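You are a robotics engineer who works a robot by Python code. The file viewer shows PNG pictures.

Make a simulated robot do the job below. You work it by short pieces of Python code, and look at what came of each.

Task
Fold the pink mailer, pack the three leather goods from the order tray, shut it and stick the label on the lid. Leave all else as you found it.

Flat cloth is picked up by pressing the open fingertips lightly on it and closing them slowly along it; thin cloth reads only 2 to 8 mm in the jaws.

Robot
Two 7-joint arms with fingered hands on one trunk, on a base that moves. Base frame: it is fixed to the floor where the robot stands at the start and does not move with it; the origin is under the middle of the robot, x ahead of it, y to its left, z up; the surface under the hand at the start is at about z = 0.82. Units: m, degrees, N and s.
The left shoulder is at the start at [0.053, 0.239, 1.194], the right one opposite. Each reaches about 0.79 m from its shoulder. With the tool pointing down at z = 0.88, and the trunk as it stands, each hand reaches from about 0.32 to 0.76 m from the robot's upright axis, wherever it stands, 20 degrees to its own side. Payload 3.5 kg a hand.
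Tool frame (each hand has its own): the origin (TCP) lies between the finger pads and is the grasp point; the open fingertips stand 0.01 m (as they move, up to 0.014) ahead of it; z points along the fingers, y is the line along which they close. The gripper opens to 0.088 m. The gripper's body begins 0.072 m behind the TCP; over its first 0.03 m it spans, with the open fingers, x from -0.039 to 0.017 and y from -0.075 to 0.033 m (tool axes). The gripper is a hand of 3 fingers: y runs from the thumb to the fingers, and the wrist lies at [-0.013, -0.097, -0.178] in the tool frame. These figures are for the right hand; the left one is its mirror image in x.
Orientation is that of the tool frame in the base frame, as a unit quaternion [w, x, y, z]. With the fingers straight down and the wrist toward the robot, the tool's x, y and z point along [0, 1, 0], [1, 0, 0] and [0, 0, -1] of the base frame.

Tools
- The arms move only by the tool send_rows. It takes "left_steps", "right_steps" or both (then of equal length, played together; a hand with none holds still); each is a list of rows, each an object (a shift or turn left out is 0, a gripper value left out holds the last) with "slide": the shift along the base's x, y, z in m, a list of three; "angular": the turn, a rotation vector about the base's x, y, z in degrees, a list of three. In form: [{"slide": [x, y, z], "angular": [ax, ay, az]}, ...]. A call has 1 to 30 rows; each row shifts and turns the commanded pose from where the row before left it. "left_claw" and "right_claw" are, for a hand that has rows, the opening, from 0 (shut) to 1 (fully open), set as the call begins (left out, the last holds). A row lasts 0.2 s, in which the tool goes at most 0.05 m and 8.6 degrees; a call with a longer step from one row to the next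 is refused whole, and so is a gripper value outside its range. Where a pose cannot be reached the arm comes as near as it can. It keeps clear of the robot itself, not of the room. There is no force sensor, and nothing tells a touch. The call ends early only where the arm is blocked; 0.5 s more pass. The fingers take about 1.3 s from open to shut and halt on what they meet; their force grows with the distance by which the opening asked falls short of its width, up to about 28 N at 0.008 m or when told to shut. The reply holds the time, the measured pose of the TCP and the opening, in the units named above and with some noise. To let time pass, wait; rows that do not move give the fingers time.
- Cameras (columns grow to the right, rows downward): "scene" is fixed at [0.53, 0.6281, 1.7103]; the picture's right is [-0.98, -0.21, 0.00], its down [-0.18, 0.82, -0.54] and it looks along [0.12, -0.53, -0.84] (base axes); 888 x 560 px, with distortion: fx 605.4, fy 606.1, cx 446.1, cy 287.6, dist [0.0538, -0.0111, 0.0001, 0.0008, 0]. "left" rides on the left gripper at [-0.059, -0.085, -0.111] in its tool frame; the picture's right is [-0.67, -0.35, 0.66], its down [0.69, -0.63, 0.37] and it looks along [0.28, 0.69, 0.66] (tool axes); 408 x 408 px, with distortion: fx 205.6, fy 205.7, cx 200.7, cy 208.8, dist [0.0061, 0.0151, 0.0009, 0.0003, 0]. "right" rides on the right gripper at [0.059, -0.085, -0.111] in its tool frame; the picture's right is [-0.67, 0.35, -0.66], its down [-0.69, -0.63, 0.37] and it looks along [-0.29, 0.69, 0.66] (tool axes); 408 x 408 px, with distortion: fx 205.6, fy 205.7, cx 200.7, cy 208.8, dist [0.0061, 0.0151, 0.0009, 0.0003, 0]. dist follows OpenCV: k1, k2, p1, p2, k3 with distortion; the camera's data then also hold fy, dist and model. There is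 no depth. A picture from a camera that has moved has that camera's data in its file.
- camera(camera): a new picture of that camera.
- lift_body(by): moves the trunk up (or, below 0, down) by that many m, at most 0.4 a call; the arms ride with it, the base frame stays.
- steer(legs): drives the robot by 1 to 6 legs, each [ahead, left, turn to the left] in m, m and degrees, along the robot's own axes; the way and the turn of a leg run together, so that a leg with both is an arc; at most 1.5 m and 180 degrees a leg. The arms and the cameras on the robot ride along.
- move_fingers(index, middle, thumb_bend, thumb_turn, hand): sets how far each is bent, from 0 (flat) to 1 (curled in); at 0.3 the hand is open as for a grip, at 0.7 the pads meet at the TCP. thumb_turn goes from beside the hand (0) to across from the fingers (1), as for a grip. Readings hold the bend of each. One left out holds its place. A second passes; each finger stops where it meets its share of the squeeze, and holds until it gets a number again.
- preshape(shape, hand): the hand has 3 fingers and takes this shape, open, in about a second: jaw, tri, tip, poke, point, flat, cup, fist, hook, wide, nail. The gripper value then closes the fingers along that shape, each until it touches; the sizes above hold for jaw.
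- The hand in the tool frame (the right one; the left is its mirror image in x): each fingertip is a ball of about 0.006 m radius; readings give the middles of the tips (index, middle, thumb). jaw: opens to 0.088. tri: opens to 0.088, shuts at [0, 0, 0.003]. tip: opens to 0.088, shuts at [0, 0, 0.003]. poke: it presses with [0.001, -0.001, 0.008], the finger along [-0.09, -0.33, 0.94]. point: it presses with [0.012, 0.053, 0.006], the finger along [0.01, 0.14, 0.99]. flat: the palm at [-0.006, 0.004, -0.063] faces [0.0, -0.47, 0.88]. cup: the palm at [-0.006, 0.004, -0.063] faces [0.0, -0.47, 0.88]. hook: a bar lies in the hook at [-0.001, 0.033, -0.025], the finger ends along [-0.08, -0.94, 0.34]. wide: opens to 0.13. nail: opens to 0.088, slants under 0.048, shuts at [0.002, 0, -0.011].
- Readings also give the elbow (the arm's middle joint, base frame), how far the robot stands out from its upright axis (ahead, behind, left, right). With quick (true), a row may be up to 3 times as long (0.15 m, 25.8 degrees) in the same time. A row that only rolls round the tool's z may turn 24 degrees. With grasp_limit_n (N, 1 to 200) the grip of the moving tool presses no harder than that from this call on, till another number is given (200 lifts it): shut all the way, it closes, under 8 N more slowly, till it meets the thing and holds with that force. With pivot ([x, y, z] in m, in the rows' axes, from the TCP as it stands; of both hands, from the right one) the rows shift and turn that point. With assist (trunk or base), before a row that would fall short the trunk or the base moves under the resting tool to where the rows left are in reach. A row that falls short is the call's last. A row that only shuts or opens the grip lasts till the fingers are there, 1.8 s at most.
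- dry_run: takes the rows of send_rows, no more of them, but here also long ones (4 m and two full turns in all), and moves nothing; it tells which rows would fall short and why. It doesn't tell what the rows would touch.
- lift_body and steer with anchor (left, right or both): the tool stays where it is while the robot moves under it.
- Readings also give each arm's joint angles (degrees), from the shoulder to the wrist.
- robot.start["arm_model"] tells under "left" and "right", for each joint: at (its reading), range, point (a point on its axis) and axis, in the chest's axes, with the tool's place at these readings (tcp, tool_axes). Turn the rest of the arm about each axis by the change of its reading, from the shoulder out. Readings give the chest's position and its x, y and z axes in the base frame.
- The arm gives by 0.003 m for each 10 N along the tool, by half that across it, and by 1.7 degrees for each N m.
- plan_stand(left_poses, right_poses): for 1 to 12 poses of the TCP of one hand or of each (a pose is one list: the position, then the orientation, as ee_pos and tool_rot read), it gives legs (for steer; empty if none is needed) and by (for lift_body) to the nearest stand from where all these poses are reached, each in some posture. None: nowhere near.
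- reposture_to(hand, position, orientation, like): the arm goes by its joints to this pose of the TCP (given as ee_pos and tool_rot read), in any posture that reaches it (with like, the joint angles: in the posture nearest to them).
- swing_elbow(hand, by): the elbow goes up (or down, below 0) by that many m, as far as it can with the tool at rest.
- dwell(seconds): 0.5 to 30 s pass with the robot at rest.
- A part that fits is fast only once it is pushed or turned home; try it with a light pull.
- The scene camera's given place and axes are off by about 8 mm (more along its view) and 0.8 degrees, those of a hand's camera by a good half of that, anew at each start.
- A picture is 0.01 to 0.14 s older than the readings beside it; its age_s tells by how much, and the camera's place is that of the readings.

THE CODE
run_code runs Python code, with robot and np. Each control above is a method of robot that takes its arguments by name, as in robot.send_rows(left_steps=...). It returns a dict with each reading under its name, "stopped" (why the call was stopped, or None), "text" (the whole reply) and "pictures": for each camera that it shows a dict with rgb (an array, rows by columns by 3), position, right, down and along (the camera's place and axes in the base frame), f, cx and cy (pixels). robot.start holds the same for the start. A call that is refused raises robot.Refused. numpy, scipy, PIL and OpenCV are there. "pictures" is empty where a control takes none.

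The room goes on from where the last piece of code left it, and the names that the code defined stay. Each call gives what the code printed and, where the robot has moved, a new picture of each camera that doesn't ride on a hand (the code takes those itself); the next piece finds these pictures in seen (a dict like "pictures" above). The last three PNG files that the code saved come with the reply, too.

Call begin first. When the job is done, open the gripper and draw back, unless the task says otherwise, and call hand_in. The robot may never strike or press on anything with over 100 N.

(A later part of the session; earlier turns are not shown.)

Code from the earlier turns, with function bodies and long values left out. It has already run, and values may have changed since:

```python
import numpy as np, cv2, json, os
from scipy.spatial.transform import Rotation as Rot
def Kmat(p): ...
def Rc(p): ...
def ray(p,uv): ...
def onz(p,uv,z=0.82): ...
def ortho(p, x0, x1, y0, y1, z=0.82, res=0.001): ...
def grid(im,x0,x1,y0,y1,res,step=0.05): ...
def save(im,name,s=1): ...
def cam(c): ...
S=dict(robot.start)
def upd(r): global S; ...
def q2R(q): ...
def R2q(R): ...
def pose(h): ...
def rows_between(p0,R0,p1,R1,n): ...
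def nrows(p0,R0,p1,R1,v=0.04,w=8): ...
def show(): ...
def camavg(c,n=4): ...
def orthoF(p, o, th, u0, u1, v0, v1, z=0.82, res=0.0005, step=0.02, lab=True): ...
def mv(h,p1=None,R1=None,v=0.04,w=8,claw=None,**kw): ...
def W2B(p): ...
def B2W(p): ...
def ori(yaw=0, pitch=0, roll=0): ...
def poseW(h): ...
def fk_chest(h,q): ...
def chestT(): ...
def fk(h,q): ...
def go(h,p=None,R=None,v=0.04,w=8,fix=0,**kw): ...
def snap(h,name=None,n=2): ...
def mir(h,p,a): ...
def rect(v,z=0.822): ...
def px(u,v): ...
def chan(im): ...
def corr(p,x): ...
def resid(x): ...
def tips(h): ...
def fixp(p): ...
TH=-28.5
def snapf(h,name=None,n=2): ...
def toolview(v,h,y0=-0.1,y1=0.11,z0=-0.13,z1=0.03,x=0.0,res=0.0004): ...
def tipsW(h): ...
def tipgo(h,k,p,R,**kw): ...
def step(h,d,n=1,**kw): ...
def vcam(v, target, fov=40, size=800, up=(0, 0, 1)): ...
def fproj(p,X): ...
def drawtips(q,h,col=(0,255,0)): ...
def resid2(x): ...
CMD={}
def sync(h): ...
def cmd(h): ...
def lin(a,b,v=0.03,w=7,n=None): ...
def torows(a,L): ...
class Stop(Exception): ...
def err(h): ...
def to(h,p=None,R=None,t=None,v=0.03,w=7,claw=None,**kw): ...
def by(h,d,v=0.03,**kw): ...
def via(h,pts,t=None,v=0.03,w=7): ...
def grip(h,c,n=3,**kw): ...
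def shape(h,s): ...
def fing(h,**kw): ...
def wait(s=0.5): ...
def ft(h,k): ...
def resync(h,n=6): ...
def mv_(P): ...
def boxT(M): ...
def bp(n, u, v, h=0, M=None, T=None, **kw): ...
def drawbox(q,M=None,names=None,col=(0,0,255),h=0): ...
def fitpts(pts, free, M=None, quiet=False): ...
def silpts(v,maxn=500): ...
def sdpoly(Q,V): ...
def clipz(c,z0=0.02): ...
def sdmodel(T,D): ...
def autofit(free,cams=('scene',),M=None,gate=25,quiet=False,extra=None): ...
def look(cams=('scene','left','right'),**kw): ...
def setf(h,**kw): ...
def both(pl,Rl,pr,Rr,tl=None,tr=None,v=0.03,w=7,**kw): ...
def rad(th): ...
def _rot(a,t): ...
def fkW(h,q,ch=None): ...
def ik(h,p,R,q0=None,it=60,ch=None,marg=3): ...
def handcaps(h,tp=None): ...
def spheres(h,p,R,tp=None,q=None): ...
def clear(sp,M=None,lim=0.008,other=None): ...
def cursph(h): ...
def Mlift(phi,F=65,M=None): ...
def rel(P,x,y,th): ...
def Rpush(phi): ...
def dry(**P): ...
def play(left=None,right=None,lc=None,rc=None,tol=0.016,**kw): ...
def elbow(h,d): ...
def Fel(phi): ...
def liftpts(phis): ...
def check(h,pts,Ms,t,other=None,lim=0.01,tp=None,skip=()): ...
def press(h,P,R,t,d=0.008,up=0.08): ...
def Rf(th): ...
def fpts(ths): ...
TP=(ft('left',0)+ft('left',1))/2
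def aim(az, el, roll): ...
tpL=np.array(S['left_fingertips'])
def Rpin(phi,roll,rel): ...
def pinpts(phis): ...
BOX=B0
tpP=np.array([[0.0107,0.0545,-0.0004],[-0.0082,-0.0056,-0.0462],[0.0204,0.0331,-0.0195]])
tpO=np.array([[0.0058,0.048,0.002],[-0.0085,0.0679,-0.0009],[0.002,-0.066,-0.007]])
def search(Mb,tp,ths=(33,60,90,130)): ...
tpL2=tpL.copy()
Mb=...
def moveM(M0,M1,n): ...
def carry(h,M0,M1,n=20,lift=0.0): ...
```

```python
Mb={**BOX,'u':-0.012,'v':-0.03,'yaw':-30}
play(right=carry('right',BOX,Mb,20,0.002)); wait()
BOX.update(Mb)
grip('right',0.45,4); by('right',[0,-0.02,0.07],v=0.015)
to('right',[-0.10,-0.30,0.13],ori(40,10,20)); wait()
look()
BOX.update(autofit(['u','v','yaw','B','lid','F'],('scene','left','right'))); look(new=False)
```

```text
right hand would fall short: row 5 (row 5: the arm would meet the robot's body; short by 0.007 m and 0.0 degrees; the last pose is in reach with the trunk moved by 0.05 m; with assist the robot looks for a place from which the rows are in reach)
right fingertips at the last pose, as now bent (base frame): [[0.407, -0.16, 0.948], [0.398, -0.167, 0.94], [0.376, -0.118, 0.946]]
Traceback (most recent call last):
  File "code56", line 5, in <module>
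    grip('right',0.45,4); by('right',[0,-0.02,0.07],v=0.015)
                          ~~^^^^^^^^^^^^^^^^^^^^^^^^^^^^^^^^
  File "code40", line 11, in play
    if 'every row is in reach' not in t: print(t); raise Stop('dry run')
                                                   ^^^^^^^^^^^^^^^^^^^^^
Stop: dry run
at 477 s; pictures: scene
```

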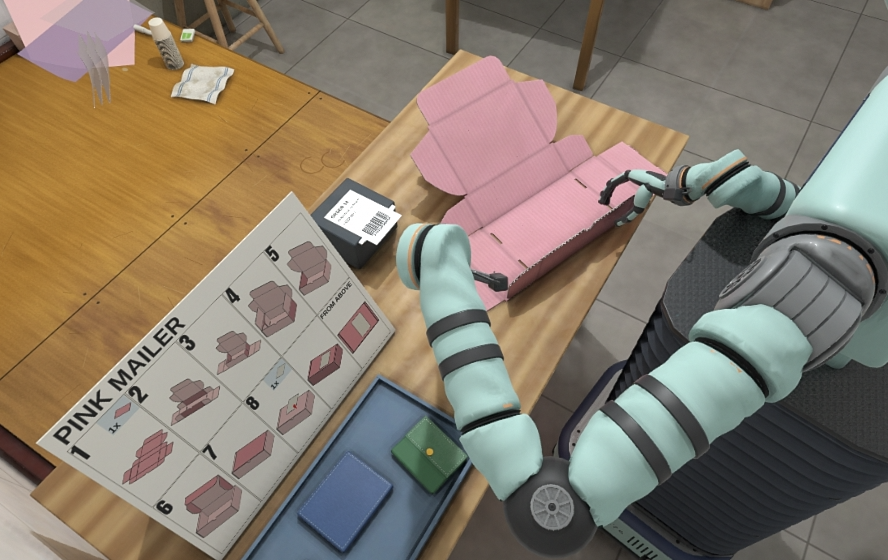

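```python
print(B2W(S['right_elbow']),S['right_joint angles'])
by('right',[0,0,0.035],v=0.012)
elbow('right',0.08)
to('right',[-0.06,-0.12,0.125],ori(10,0,30))
to('right',[-0.08,-0.30,0.13],ori(45,10,20)); wait()
print(B2W(S['right_elbow']),S['right_joint angles'])
look()
BOX.update(autofit(['u','v','yaw','B','lid','F'],('scene','left','right'))); look(new=False)
```

```text
[-0.4194 -0.2885  0.0725] [-2.8, 9.3, -47.1, 134.2, 0.5, -98.7, 113.4]
right elbow [-0.2375 -0.3697  0.1326] [32.4, 29.6, -68.1, 140.1, 36.6, -133.6, 169.4] (array([-1.8,  1.3, -1.9]), array([-0.2, -0.4, -0. ]))
[-0.348  -0.5586  0.4114] [17.7, 100.4, -38.9, 122.0, 148.4, -29.8, -38.5]
{'u': -0.0094, 'v': -0.018, 'yaw': -26.0, 'B': 54.0, 'lid': -29.0, 'F': 95.0} sig [1.1 1.1 0.3 4.6 4.9 1.3] n 573 med 7.13 in2mm 0.16
at 483 s; pictures: scene, look.png
```

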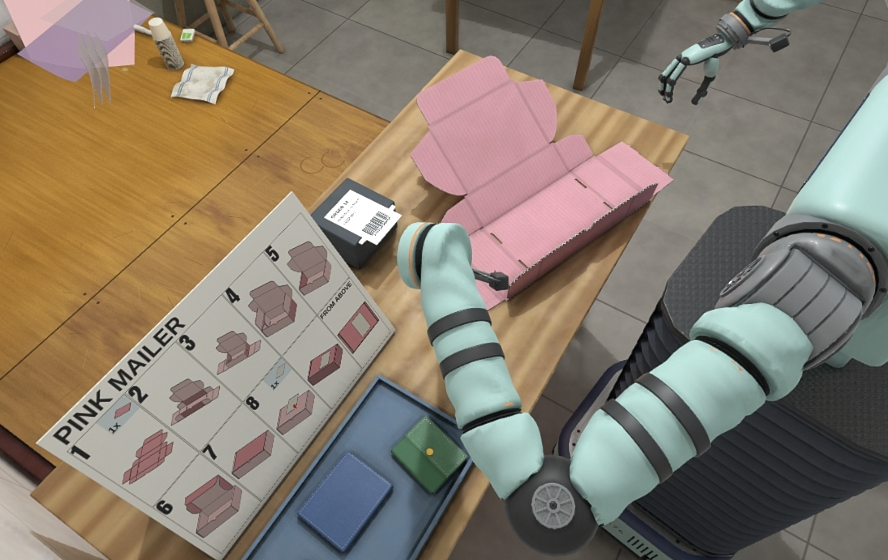

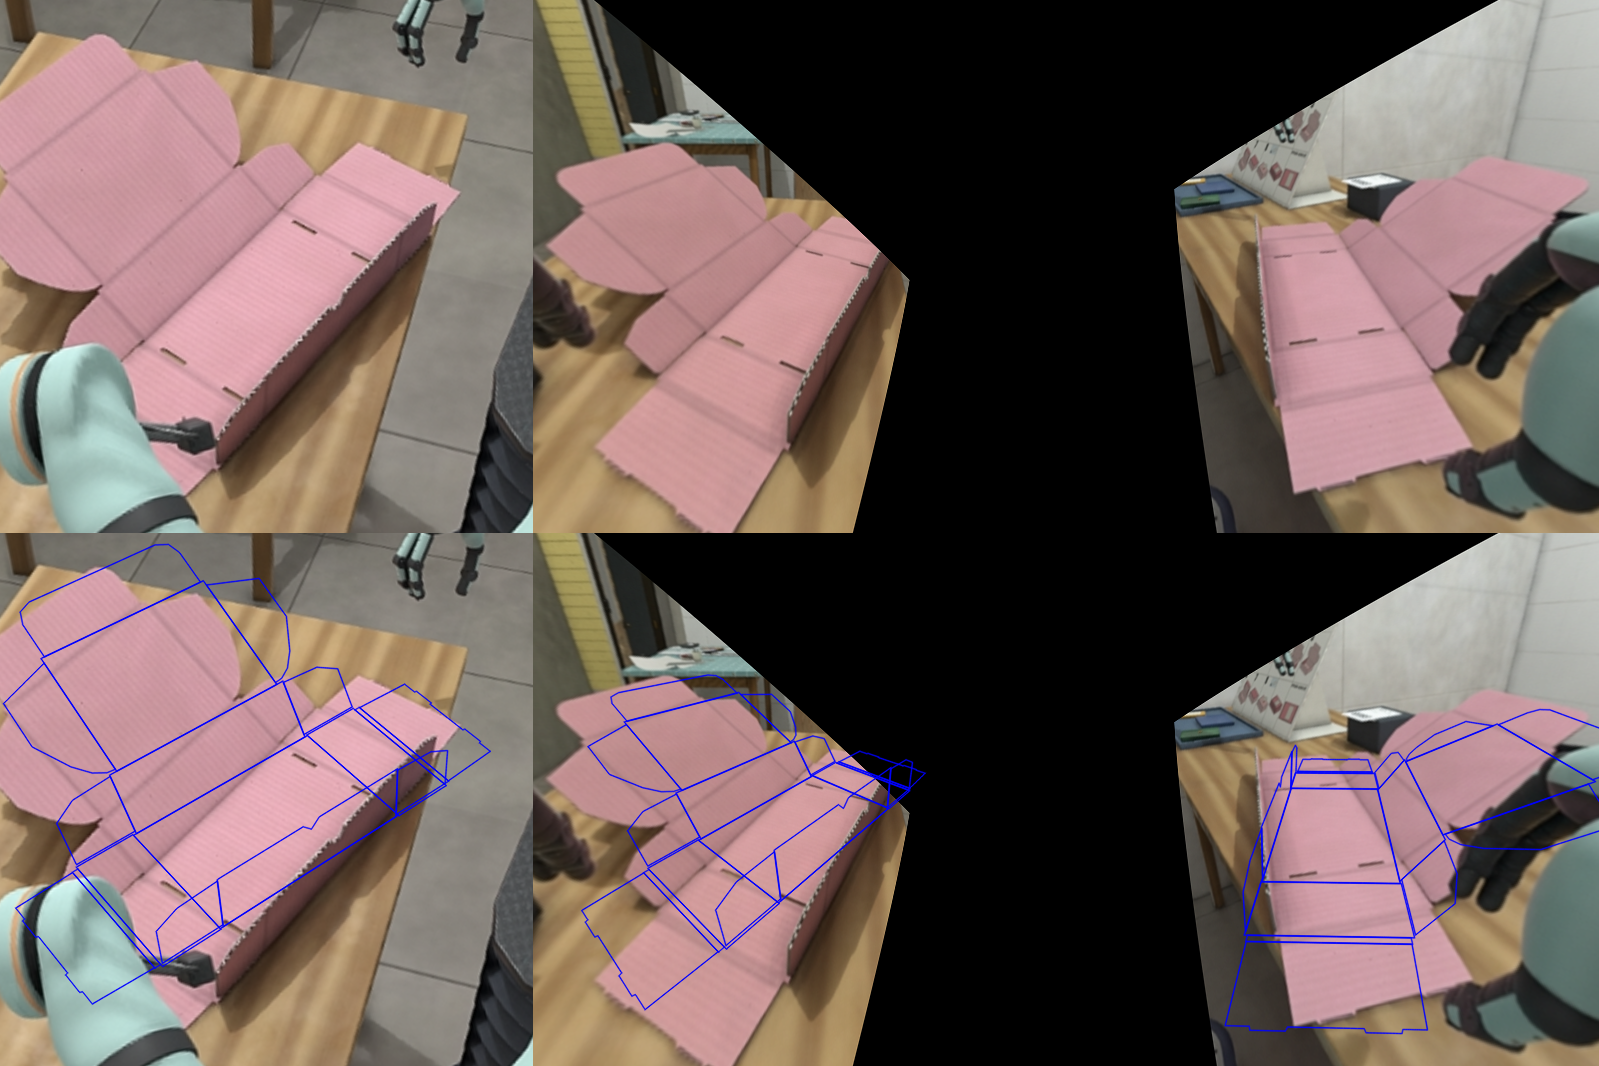

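```python
BOX.update(u=-0.03,v=-0.005,yaw=-13,B=33,lid=0,F=88)
BOX.update(autofit(['u','v','yaw'],('scene','left','right'),gate=40)); BOX.update(autofit(['u','v','yaw','B','lid','F'],('scene','left','right'))); look(new=False)
```

```text
{'u': -0.0223, 'v': -0.0018, 'yaw': -11.5} sig [0.1 0.1 0. ] n 1159 med 1.34 in2mm 0.65
{'u': -0.0219, 'v': -0.0016, 'yaw': -11.3, 'B': 37.3, 'lid': -3.5, 'F': 87.5} sig [0.2 0.1 0.  0.7 1.  0.2] n 1162 med 0.71 in2mm 0.85
at 483 s; pictures: look.png
```

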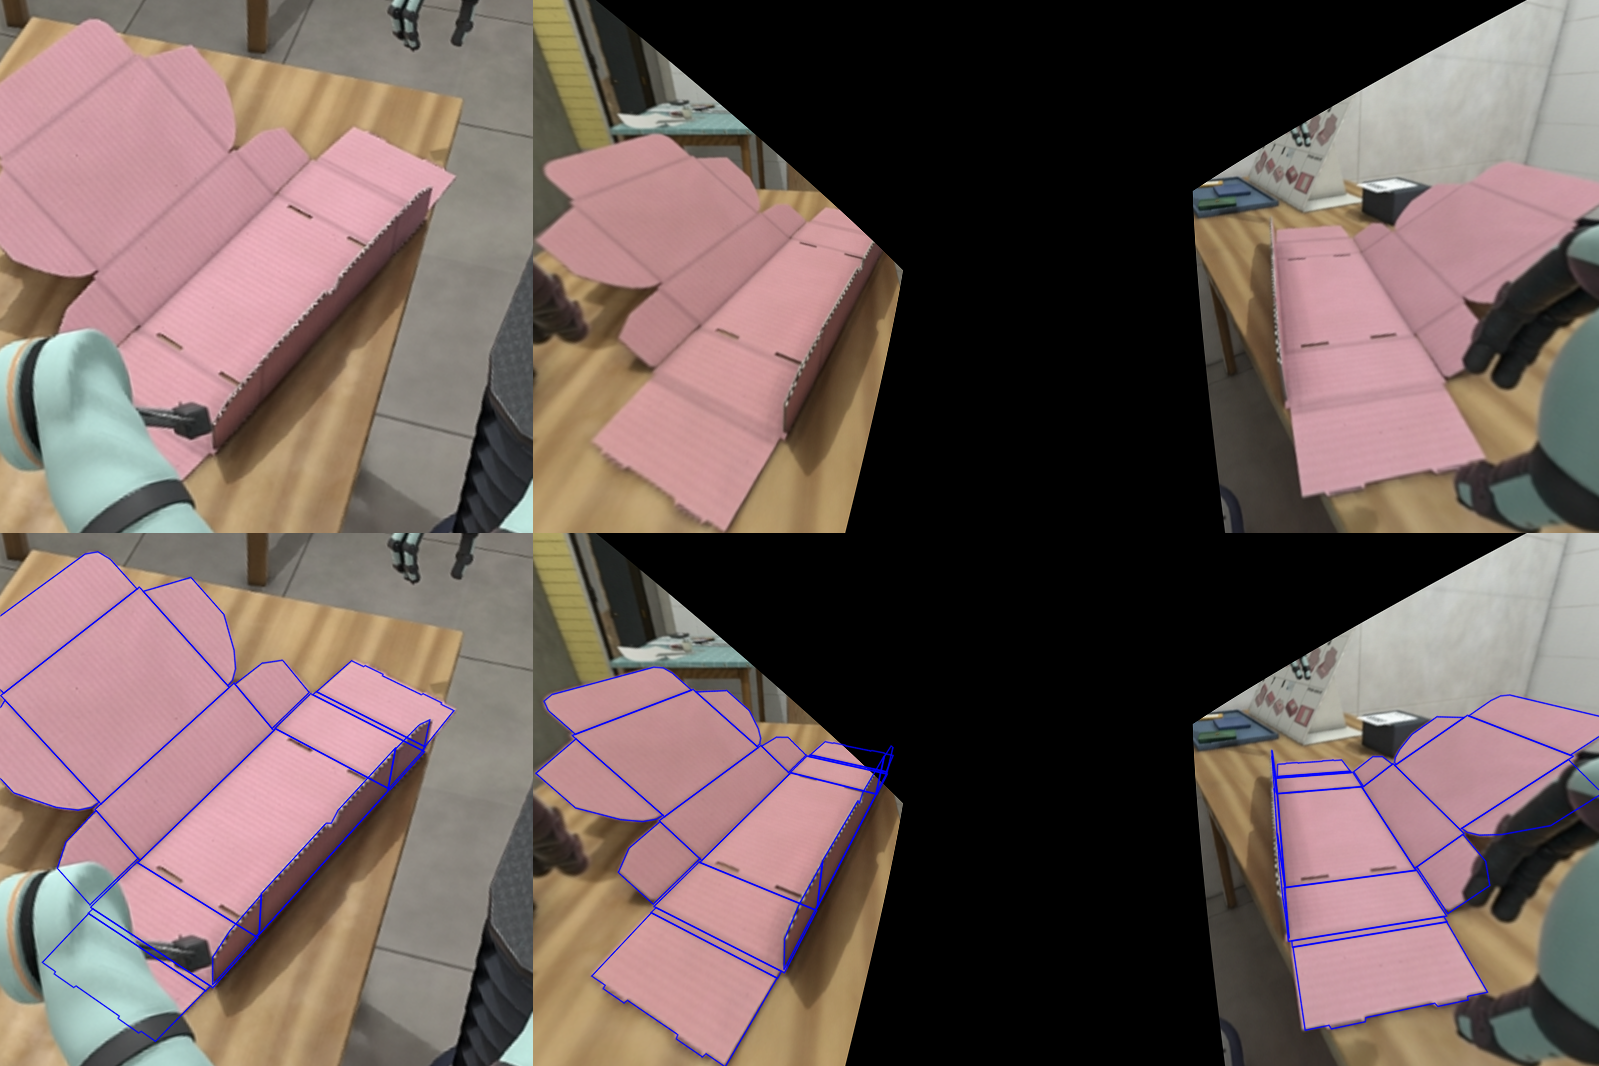

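```python
def robW():
    x,y,th=S['robot x, y, heading']; p=B2W([x,y,0.82]); return np.array([p[0],p[1],th-TH])
def drive(u,v,th):
    a=robW(); d=Rot.from_euler('z',-a[2],degrees=True).apply([u-a[0],v-a[1],0])
    legs=[[float(d[0]),float(d[1]),0.0]]
    if abs(th-a[2])>0.8: legs.append([0.0,0.0,float(th-a[2])])
    r=upd(robot.steer(legs=legs)); wait(1); print('drive',r['stopped'],robW())
    for h in('left','right'): sync(h); resync(h,4)
to('right',[-0.08,-0.33,0.19]); to('left',[-0.02,0.34,0.20])
print(robW())
drive(-0.432,-0.131,19)
print(CMD['left'][0],CMD['right'][0])
shape('right','jaw'); print(setf('right',index=0.3,middle=0.18,thumb_bend=0,thumb_turn=1))
print(setf('left',thumb_bend=1,thumb_turn=1))
show()
```

```text
[-0.4408 -0.018   0.5   ]
drive None [-0.4317 -0.1281 19.2   ]
left offset [-1.673  0.514  0.85 ] [0.5142 0.4636 0.55  ] [0. 0. 0.]
right offset [-1.1632 -0.0057 -0.825 ] [0.518  0.8373 0.5673] [-0.0277 -0.0845 -0.0102]
[-0.1455  0.3456  0.2007] [ 0.0084 -0.3101  0.189 ]
([0.31, 0.18, 0.06, 0.95], [[0.0044, 0.0479, 0.0034], [-0.0105, 0.0669, -0.0005], [0.0028, -0.0641, -0.0052]])
([0.23, 0.18, 1.0, 0.3], [[-0.0062, 0.0595, -0.0024], [0.0087, 0.0677, 0.001], [-0.0272, 0.032, -0.0344]])
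left [0.5526, 0.2424, 1.0198] [0.0, 0.966, 0.26, 0.0] w 0.0316 J [16.0, 79.9, -1.0, 110.3, 123.0, -80.9, -3.7] el [0.2645, 0.4677, 1.1456]
right [0.3758, -0.4085, 1.0084] [-0.114, 0.464, 0.864, 0.156] w 0.0978 J [-23.8, 101.7, 12.7, 118.3, 154.8, -43.7, -31.3] el [0.0392, -0.5771, 1.2481]
t 504.9 base [0.0752, -0.0381, -9.3] chest [0.0758, -0.0415, 1.1924] stopped None
at 505 s; pictures: scene
```

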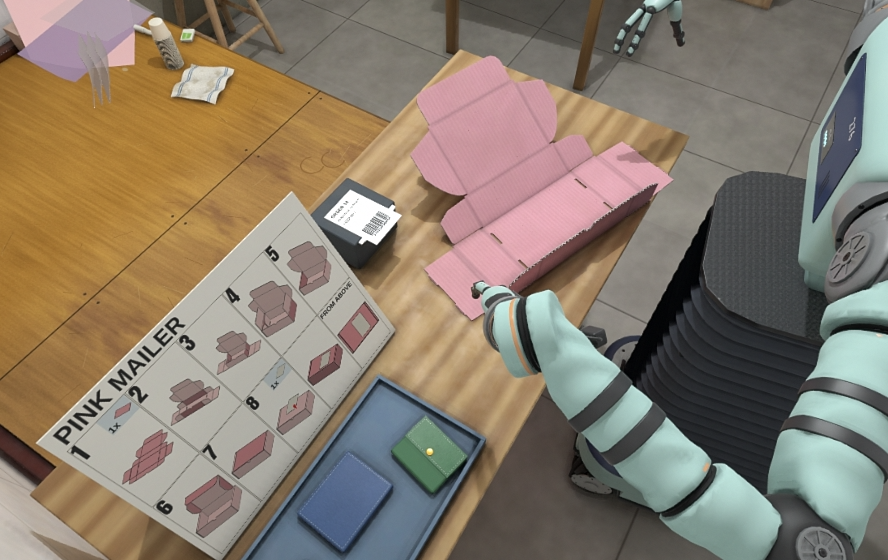

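```python
look(('scene',)); BOX.update(autofit(['u','v','yaw','B','lid'],('scene',)))
TP=(ft('left',0)+ft('left',1))/2
Rl=ori(-80+BOX['yaw'],15,0)
press('left',bp('floor',-20,82,7),Rl,TP,0.011,0.11)
print(S['left_joint angles'],B2W(S['left_elbow']),clear(cursph('left'),{**BOX,'B':132,'lid':10},0.012))
TI=ft('right',0)
def Rb(th): return aim(116+BOX['yaw'],9,95-np.clip(th-60,0,80)*0.45)
def bpts(ths,lid=None): return [(bp('lid',168,-85,-7,B=th,lid=(np.interp(th,[36,60,130],[-3,3,8]) if lid is None else lid)),Rb(th)) for th in ths]
P0,R0=bpts([28])[0]; d=R0.apply([0,0.66,0.75])
print(P0,d)
L=via('right',[(P0-d*0.12+[0,0,0.12],R0),(P0-d*0.12,R0),(P0,R0)],t=TI)
print(dry(right=L))
to('right',P0-d*0.12+[0,0,0.12],R0,t=TI); print(S['right_joint angles'],B2W(S['right_elbow']))
check('right',[(P0-d*0.12,R0),(P0-d*0.06,R0),(P0,R0)],[BOX]*3,TI,lim=0.015)
```

```text
{'u': -0.0225, 'v': -0.0016, 'yaw': -11.4, 'B': 35.5, 'lid': -1.4} sig [0.3 0.4 0.1 1.5 2. ] n 294 med 0.44 in2mm 0.91
left press (array([-0.3, -2. ,  8.4]), array([-2.2, -0.1,  0. ]))
[44.0, 27.7, -29.8, 59.0, 129.7, -105.8, -61.4] [-0.294   0.2718  0.1766] {('middle2', 'floor'): -1.3, ('index2', 'floor'): -0.2, ('thumb1', 'FL'): 11.4, ('thumb0', 'FL'): 11.2, ('palm', 'DL'): 10.0, ('middle2', 'table'): 0.7, ('index2', 'table'): 1.8}
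[ 0.1181 -0.1167  0.0375] [-0.2429  0.9563 -0.1568]
right hand would fall short: row 14 (row 14: the arm is stretched; short by 0.027 m and 0.0 degrees; another posture of the arm reaches the last pose; with assist the robot looks for a place from which the rows are in reach)
right fingertips at the last pose, as now bent (base frame): [[0.565, -0.29, 0.859], [0.582, -0.287, 0.841], [0.469, -0.348, 0.875]]
[39.5, 37.4, 14.0, 50.2, 163.7, -144.1, 64.7] [-0.0734 -0.4348  0.1998]
[ 0.123 -0.273  0.06 ] [  54.   33.   76.    6.   81. -146.   28.] 0.016 {}
[ 0.108 -0.215  0.051] [  55.   25.   76.   11.   81. -145.   29.] 0.001 {}
[ 0.094 -0.158  0.041] [  54.   10.   79.   31.   87. -155.   41.] 0.0 {('index2', 'lid'): 12.9, ('flange', 'table'): 12.4, ('wr2', 'table'): 5.8, ('wrist', 'table'): 9.9}
at 514 s; pictures: scene, look.png
```

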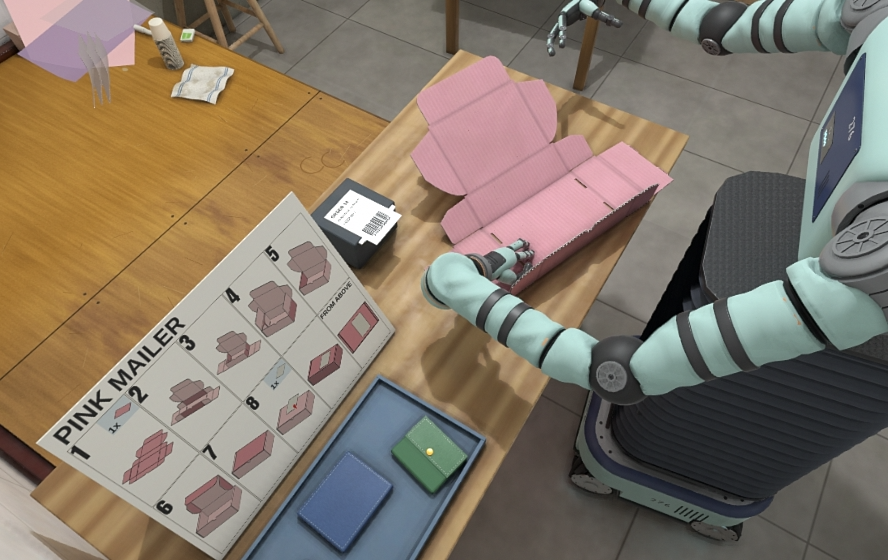

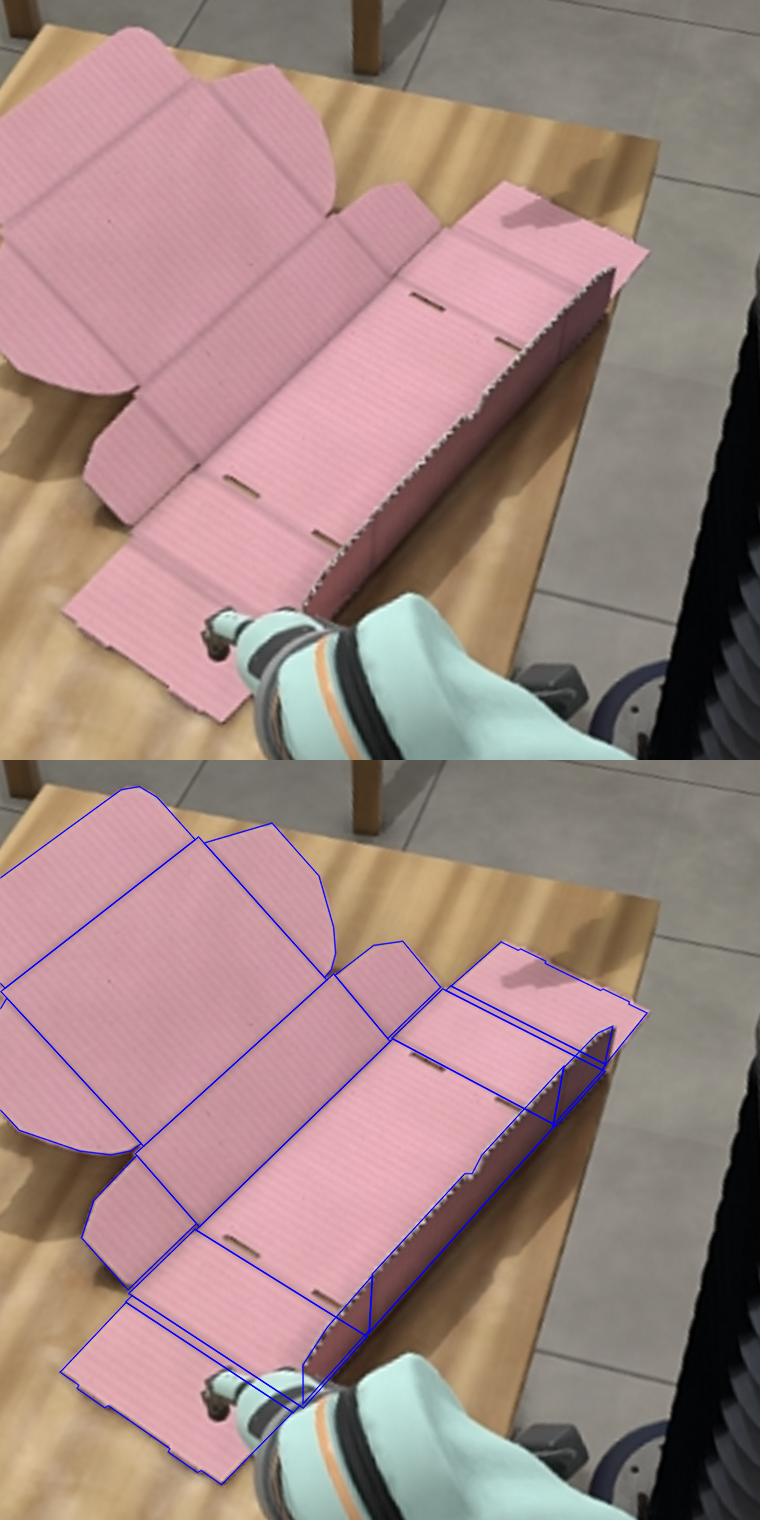

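```python
r=upd(robot.lift_body(by=-0.07,anchor='both')); wait(); print(r['stopped'],err('left'),err('right'),S['chest position'],S['chest axes'][0])
show()
ev=Rot.from_euler('z',BOX['yaw'],degrees=True).apply([0,1,0])
P0,R0=bpts([29])[0]
S1=P0-ev*0.11+[0,0,0.008]
pts=[(S1+[0,0,0.10],R0),(S1+[0,0,0.05],R0),(S1,R0),((S1+P0)/2,R0),(P0,R0)]
check('right',pts,[BOX]*5,TI,lim=0.015)
print(dry(right=via('right',pts+bpts([60,90,130]),t=TI)))
```

```text
None (array([-1. ,  0.6,  6. ]), array([-1.8, -0.2,  0.1])) (array([ 2.1, -0.5,  0.1]), array([ 0. ,  0.1, -0.1])) [0.0789, -0.0429, 1.1804] [0.9816, -0.1593, -0.1053]
left [0.5613, 0.0083, 0.8059] [0.142, 0.956, -0.255, -0.036] w 0.0325 J [43.7, 29.1, -29.3, 63.0, 129.9, -106.0, -58.7] el [0.3855, 0.2537, 0.9861]
right [0.495, -0.4312, 1.0004] [0.612, -0.432, -0.586, -0.308] w 0.0983 J [39.7, 36.2, 17.8, 53.4, 164.1, -147.1, 70.3] el [0.2469, -0.4731, 1.0038]
t 515.5 base [0.0752, -0.0381, -9.3] chest [0.0789, -0.0429, 1.1804] stopped None
[ 0.071 -0.266  0.151] [  28.   31.   21.   70.  161. -143.   71.] 0.0 {}
[ 0.071 -0.266  0.101] [  29.   28.   22.   61.  158. -147.   64.] 0.0 {}
[ 0.071 -0.266  0.051] [  32.   26.   25.   48.  152. -151.   56.] 0.0 {}
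[ 0.082 -0.212  0.047] [  37.   19.   29.   46.  139. -146.   52.] 0.0 {('index2', 'DR'): 8.0, ('wr2', 'table'): 12.8}
[ 0.093 -0.158  0.043] [  43.   14.   34.   40.  124. -140.   44.] 0.0 {('index2', 'lid'): 11.3, ('flange', 'table'): 13.9, ('wr2', 'table'): 7.4, ('wrist', 'table'): 11.4}
every row is in reach
right fingertips at the last pose, as now bent (base frame): [[0.453, -0.198, 0.895], [0.476, -0.195, 0.889], [0.365, -0.265, 0.869]]
at 515 s; pictures: scene
```

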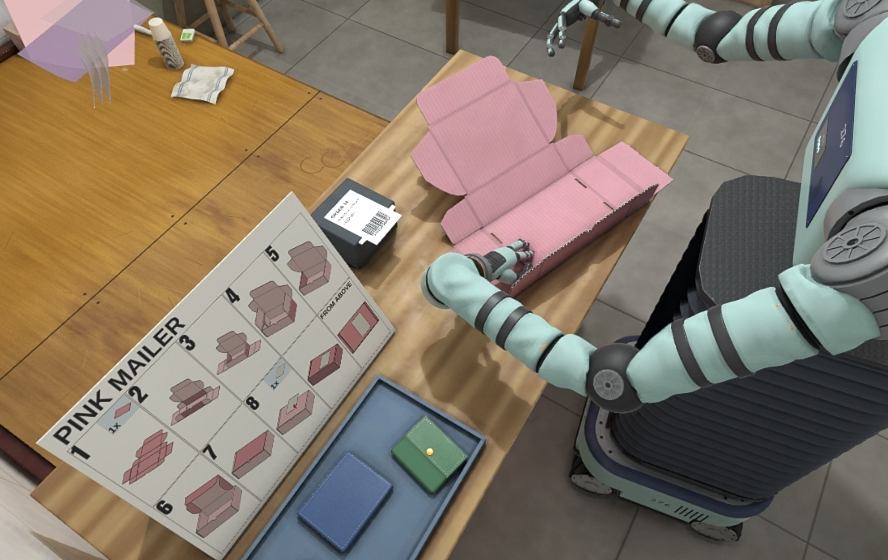

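```python
def Rb(th): return aim(116+BOX['yaw'],11,95-np.clip(th-60,0,80)*0.45)
P0,R0=bpts([30])[0]; S1=P0-ev*0.11+[0,0,0.008]
to('right',S1+[0,0,0.08],R0,t=TI); print(S['right_joint angles'],B2W(S['right_elbow']))
to('right',S1,R0,t=TI,v=0.015); print(S['right_joint angles'],B2W(S['right_elbow']),clear(cursph('right'),lim=0.025))
to('right',(S1+P0)/2,R0,t=TI,v=0.012); print(S['right_joint angles'],B2W(S['right_elbow']),clear(cursph('right'),lim=0.025))
to('right',P0,R0,t=TI,v=0.012); wait(); print(S['right_joint angles'],B2W(S['right_elbow']),clear(cursph('right'),lim=0.025),err('right'))
look(('scene','right'),target=P0,fov={'scene':35,'right':100})
```

```text
[26.9, 31.8, 18.1, 69.2, 158.0, -139.1, 65.7] [-0.1279 -0.4417  0.1351]
[29.1, 28.2, 18.6, 52.6, 151.0, -142.5, 51.6] [-0.1195 -0.4196  0.1316] {}
[33.4, 22.8, 19.1, 50.6, 140.7, -136.4, 47.3] [-0.1094 -0.3891  0.1286] {('index2', 'DR'): 7.5, ('index1', 'DR'): 18.5, ('middle2', 'table'): 22.2, ('wr2', 'table'): 22.8}
[38.9, 18.3, 19.1, 45.3, 131.0, -129.5, 41.3] [-0.0958 -0.3513  0.1374] {('thumb2', 'BR'): 24.0, ('index2', 'lid'): 10.9, ('index1', 'lid'): 21.9, ('palm', 'DR'): 20.2, ('index2', 'DR'): 19.3, ('index1', 'DR'): 22.1, ('thumb0', 'DR'): 24.3, ('middle1', 'table'): 22.8, ('middle2', 'table'): 18.3, ('flange', 'table'): 21.0, ('wrist', 'table'): 19.8, ('wr2', 'table'): 18.8} (array([ 2.4,  1.2, -0. ]), array([ 0.1,  0. , -0.1]))
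at 522 s; pictures: scene, look.png
```

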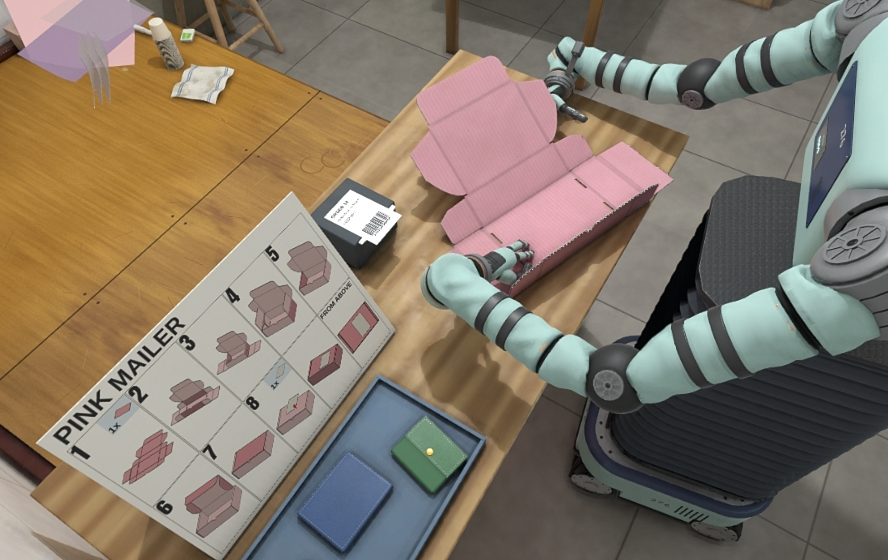

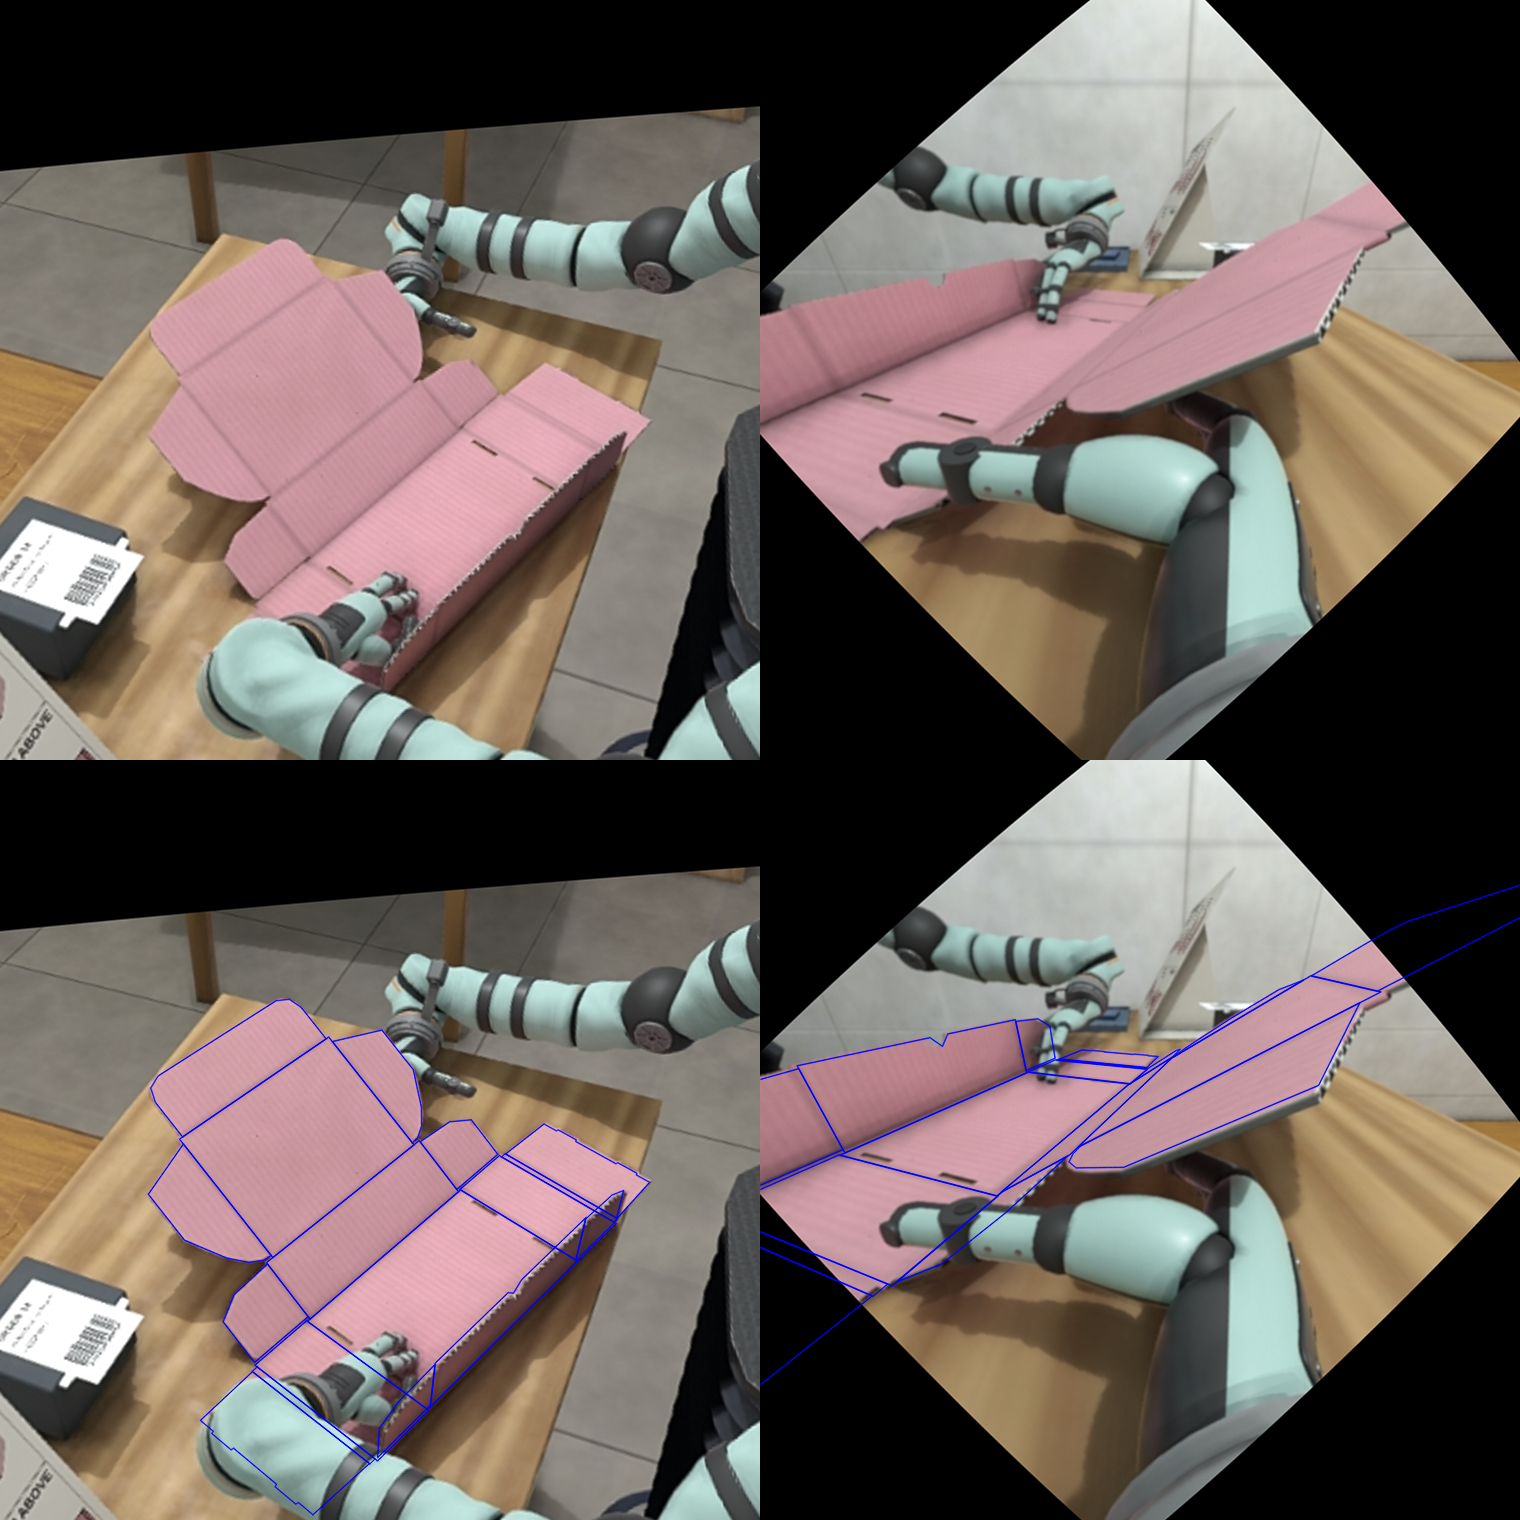

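```python
by('left',[0,0,-0.002],v=0.002); print(err('left'))
play(right=via('right',bpts(range(33,94,3)),t=TI)); wait()
print(err('left'),err('right'),S['right_fingertips'][0],S['right_joint angles'])
BOX.update(B=90,lid=6)
look(('scene','right'),target=[0,0,0.1],fov={'scene':32,'right':110})
BOX.update(autofit(['u','v','yaw','B','lid'],('scene',)))
look(('scene','right'),target=[0,0,0.1],fov={'scene':32,'right':110},new=False)
```

```text
(array([-0.6,  0.2,  7. ]), array([-2.3, -0.2,  0. ]))
(array([-0.9, -0.2,  7.3]), array([-2.4, -0.5, -0.1])) (array([ 1.8, -0.8,  1.9]), array([ 0.1,  0.1, -0.3])) [0.0103, 0.0473, 0.0028] [22.5, 11.9, 16.0, 86.0, 133.6, -127.2, 48.5]
{'u': -0.0253, 'v': -0.0026, 'yaw': -12.0, 'B': 90.7, 'lid': 0.8} sig [0.5 0.5 0.1 0.7 0.8] n 373 med 0.58 in2mm 0.94
at 528 s; pictures: scene, look.png
```

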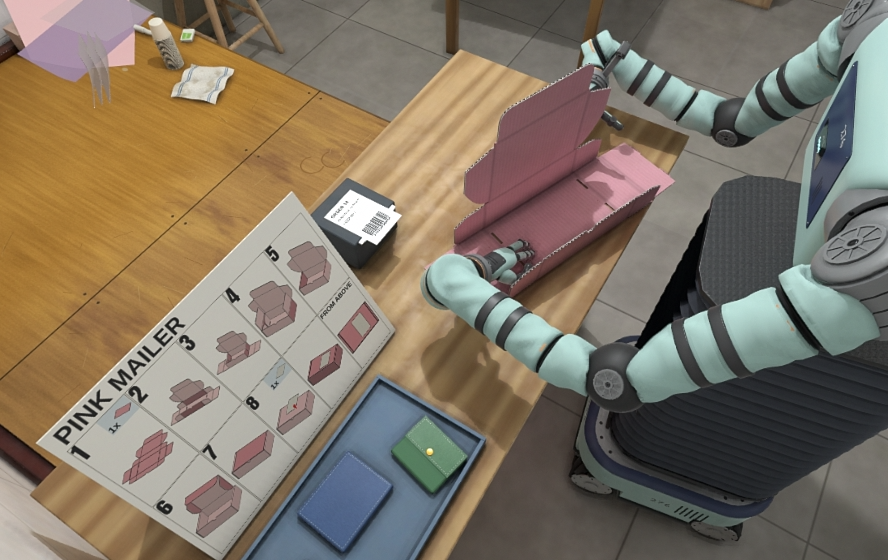

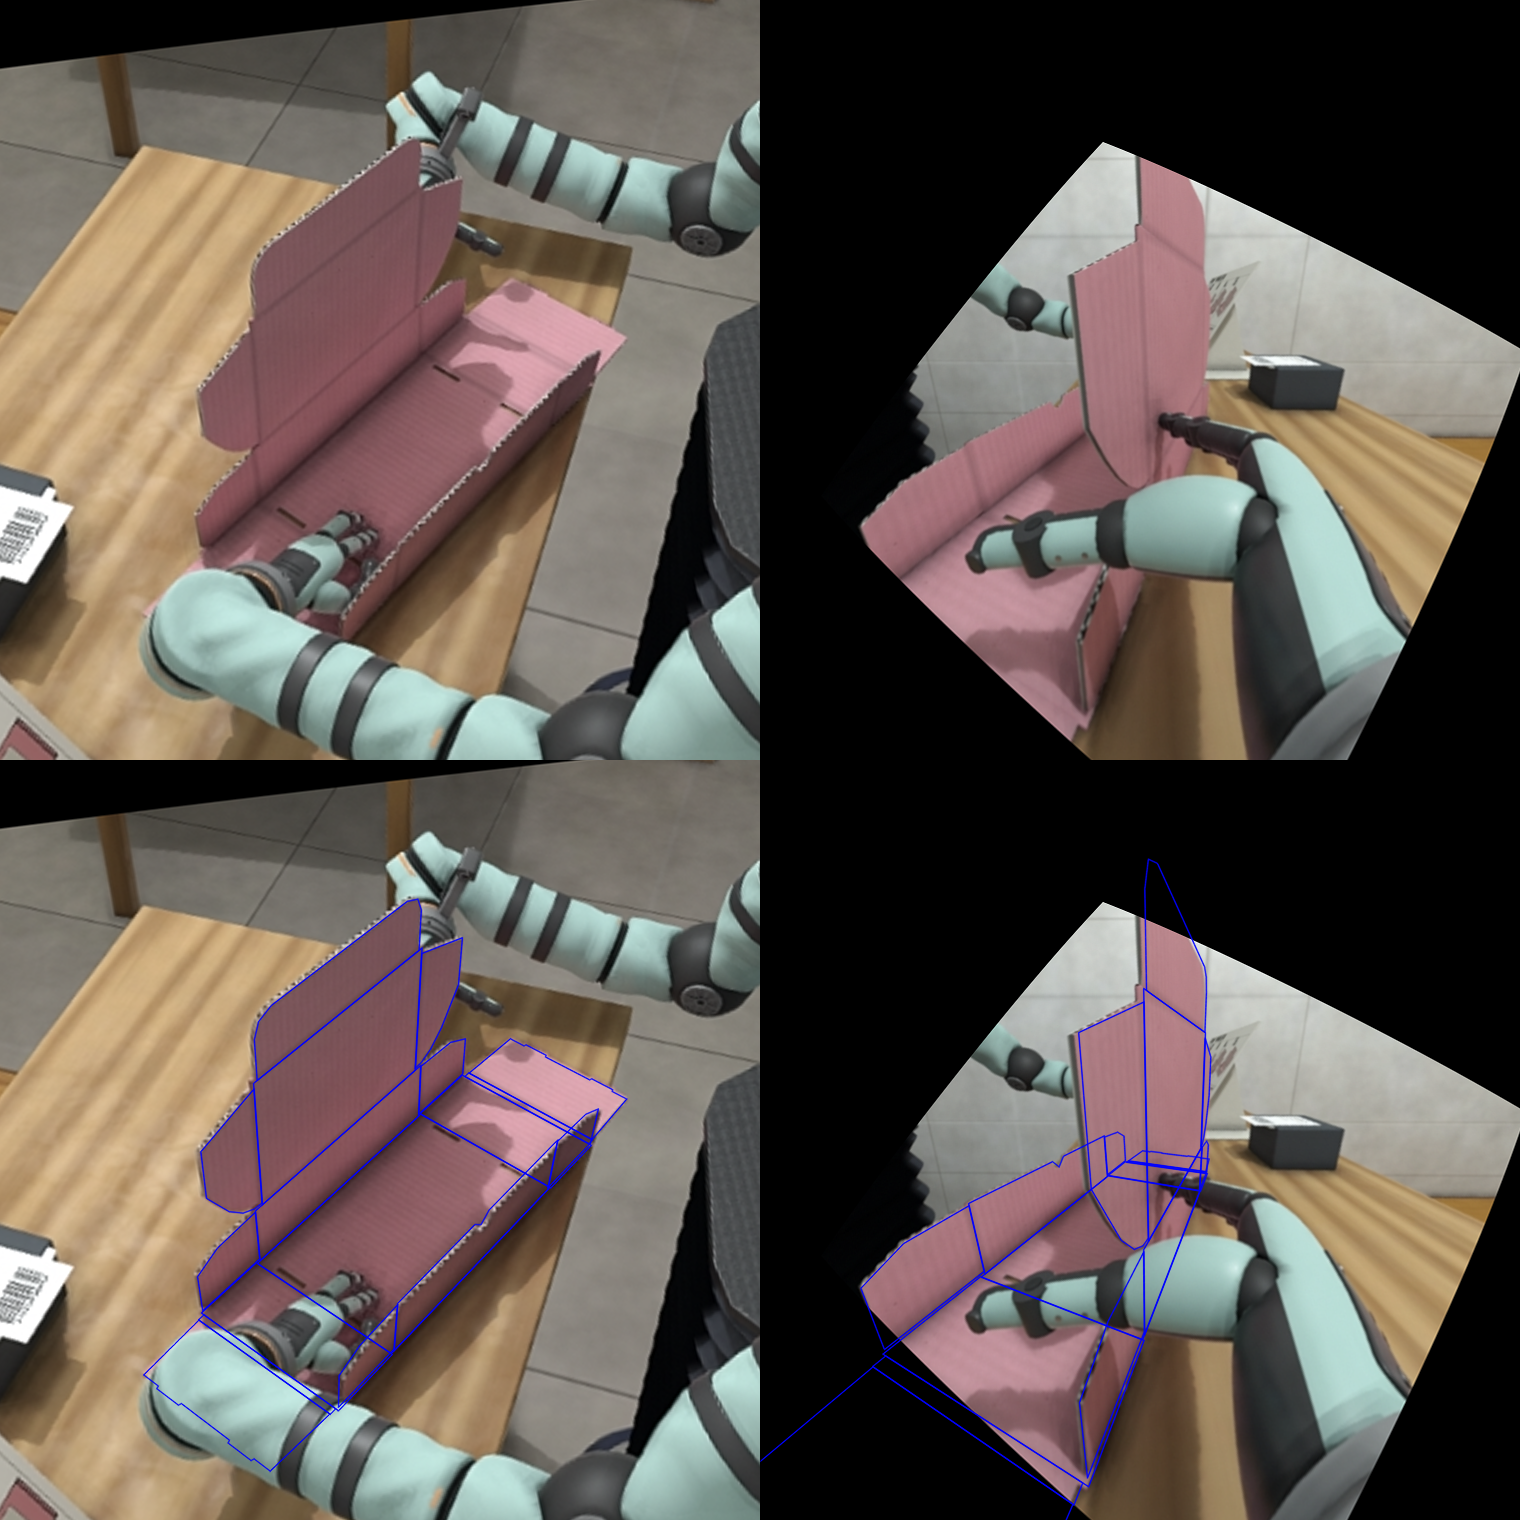

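```python
ths=[100,115,129]
check('right',bpts(ths,2),[{**BOX,'B':t,'lid':2} for t in ths],TI,cursph('left'),lim=0.012)
play(right=via('right',bpts(range(94,131,3),2),t=TI)); wait()
print(err('left'),err('right'))
BOX.update(B=127,lid=2)
look(('scene','right'),target=[0,0,0.1],fov={'scene':32,'right':110})
BOX.update(autofit(['u','v','yaw','B','lid'],('scene',)))
look(('scene','right'),target=[0,0,0.1],fov={'scene':32,'right':110},new=False,name='a.png')
play(right=via('right',bpts(range(126,68,-4),0),t=TI)); wait(1)
BOX.update(B=86,lid=0)
look(('scene','right'),target=[0,0,0.1],fov={'scene':32,'right':110})
BOX.update(autofit(['u','v','yaw','B','lid'],('scene',)))
look(('scene','right'),target=[0,0,0.1],fov={'scene':32,'right':110},new=False)
```

```text
[-0.003 -0.141  0.09 ] [  20.   10.   16.   89.  133. -128.   46.] 0.0 {('middle2', 'lid'): 11.8, ('index2', 'lid'): -0.1}
[-0.025 -0.137  0.08 ] [  17.    7.   17.   94.  131. -129.   41.] 0.0 {('middle2', 'lid'): 9.5, ('index2', 'lid'): 0.8}
[-0.043 -0.133  0.066] [  14.    3.   17.   96.  129. -131.   35.] 0.0 {('middle2', 'B'): 11.5, ('middle2', 'lid'): 7.4, ('index2', 'lid'): 1.7}
(array([-0.8, -0.3,  7.3]), array([-2.4, -0.4, -0.2])) (array([ 1.3, -1.4,  0.1]), array([ 0.1,  0.4, -0.3]))
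{'u': -0.0244, 'v': -0.0056, 'yaw': -12.3, 'B': 120.9, 'lid': 8.8} sig [0.3 0.7 0.1 1.2 1.7] n 221 med 0.33 in2mm 0.96
{'u': -0.0256, 'v': -0.0027, 'yaw': -11.9, 'B': 83.5, 'lid': -0.1} sig [0.5 0.4 0.1 0.6 0.7] n 409 med 0.45 in2mm 0.92
at 537 s; pictures: scene, a.png, look.png
```

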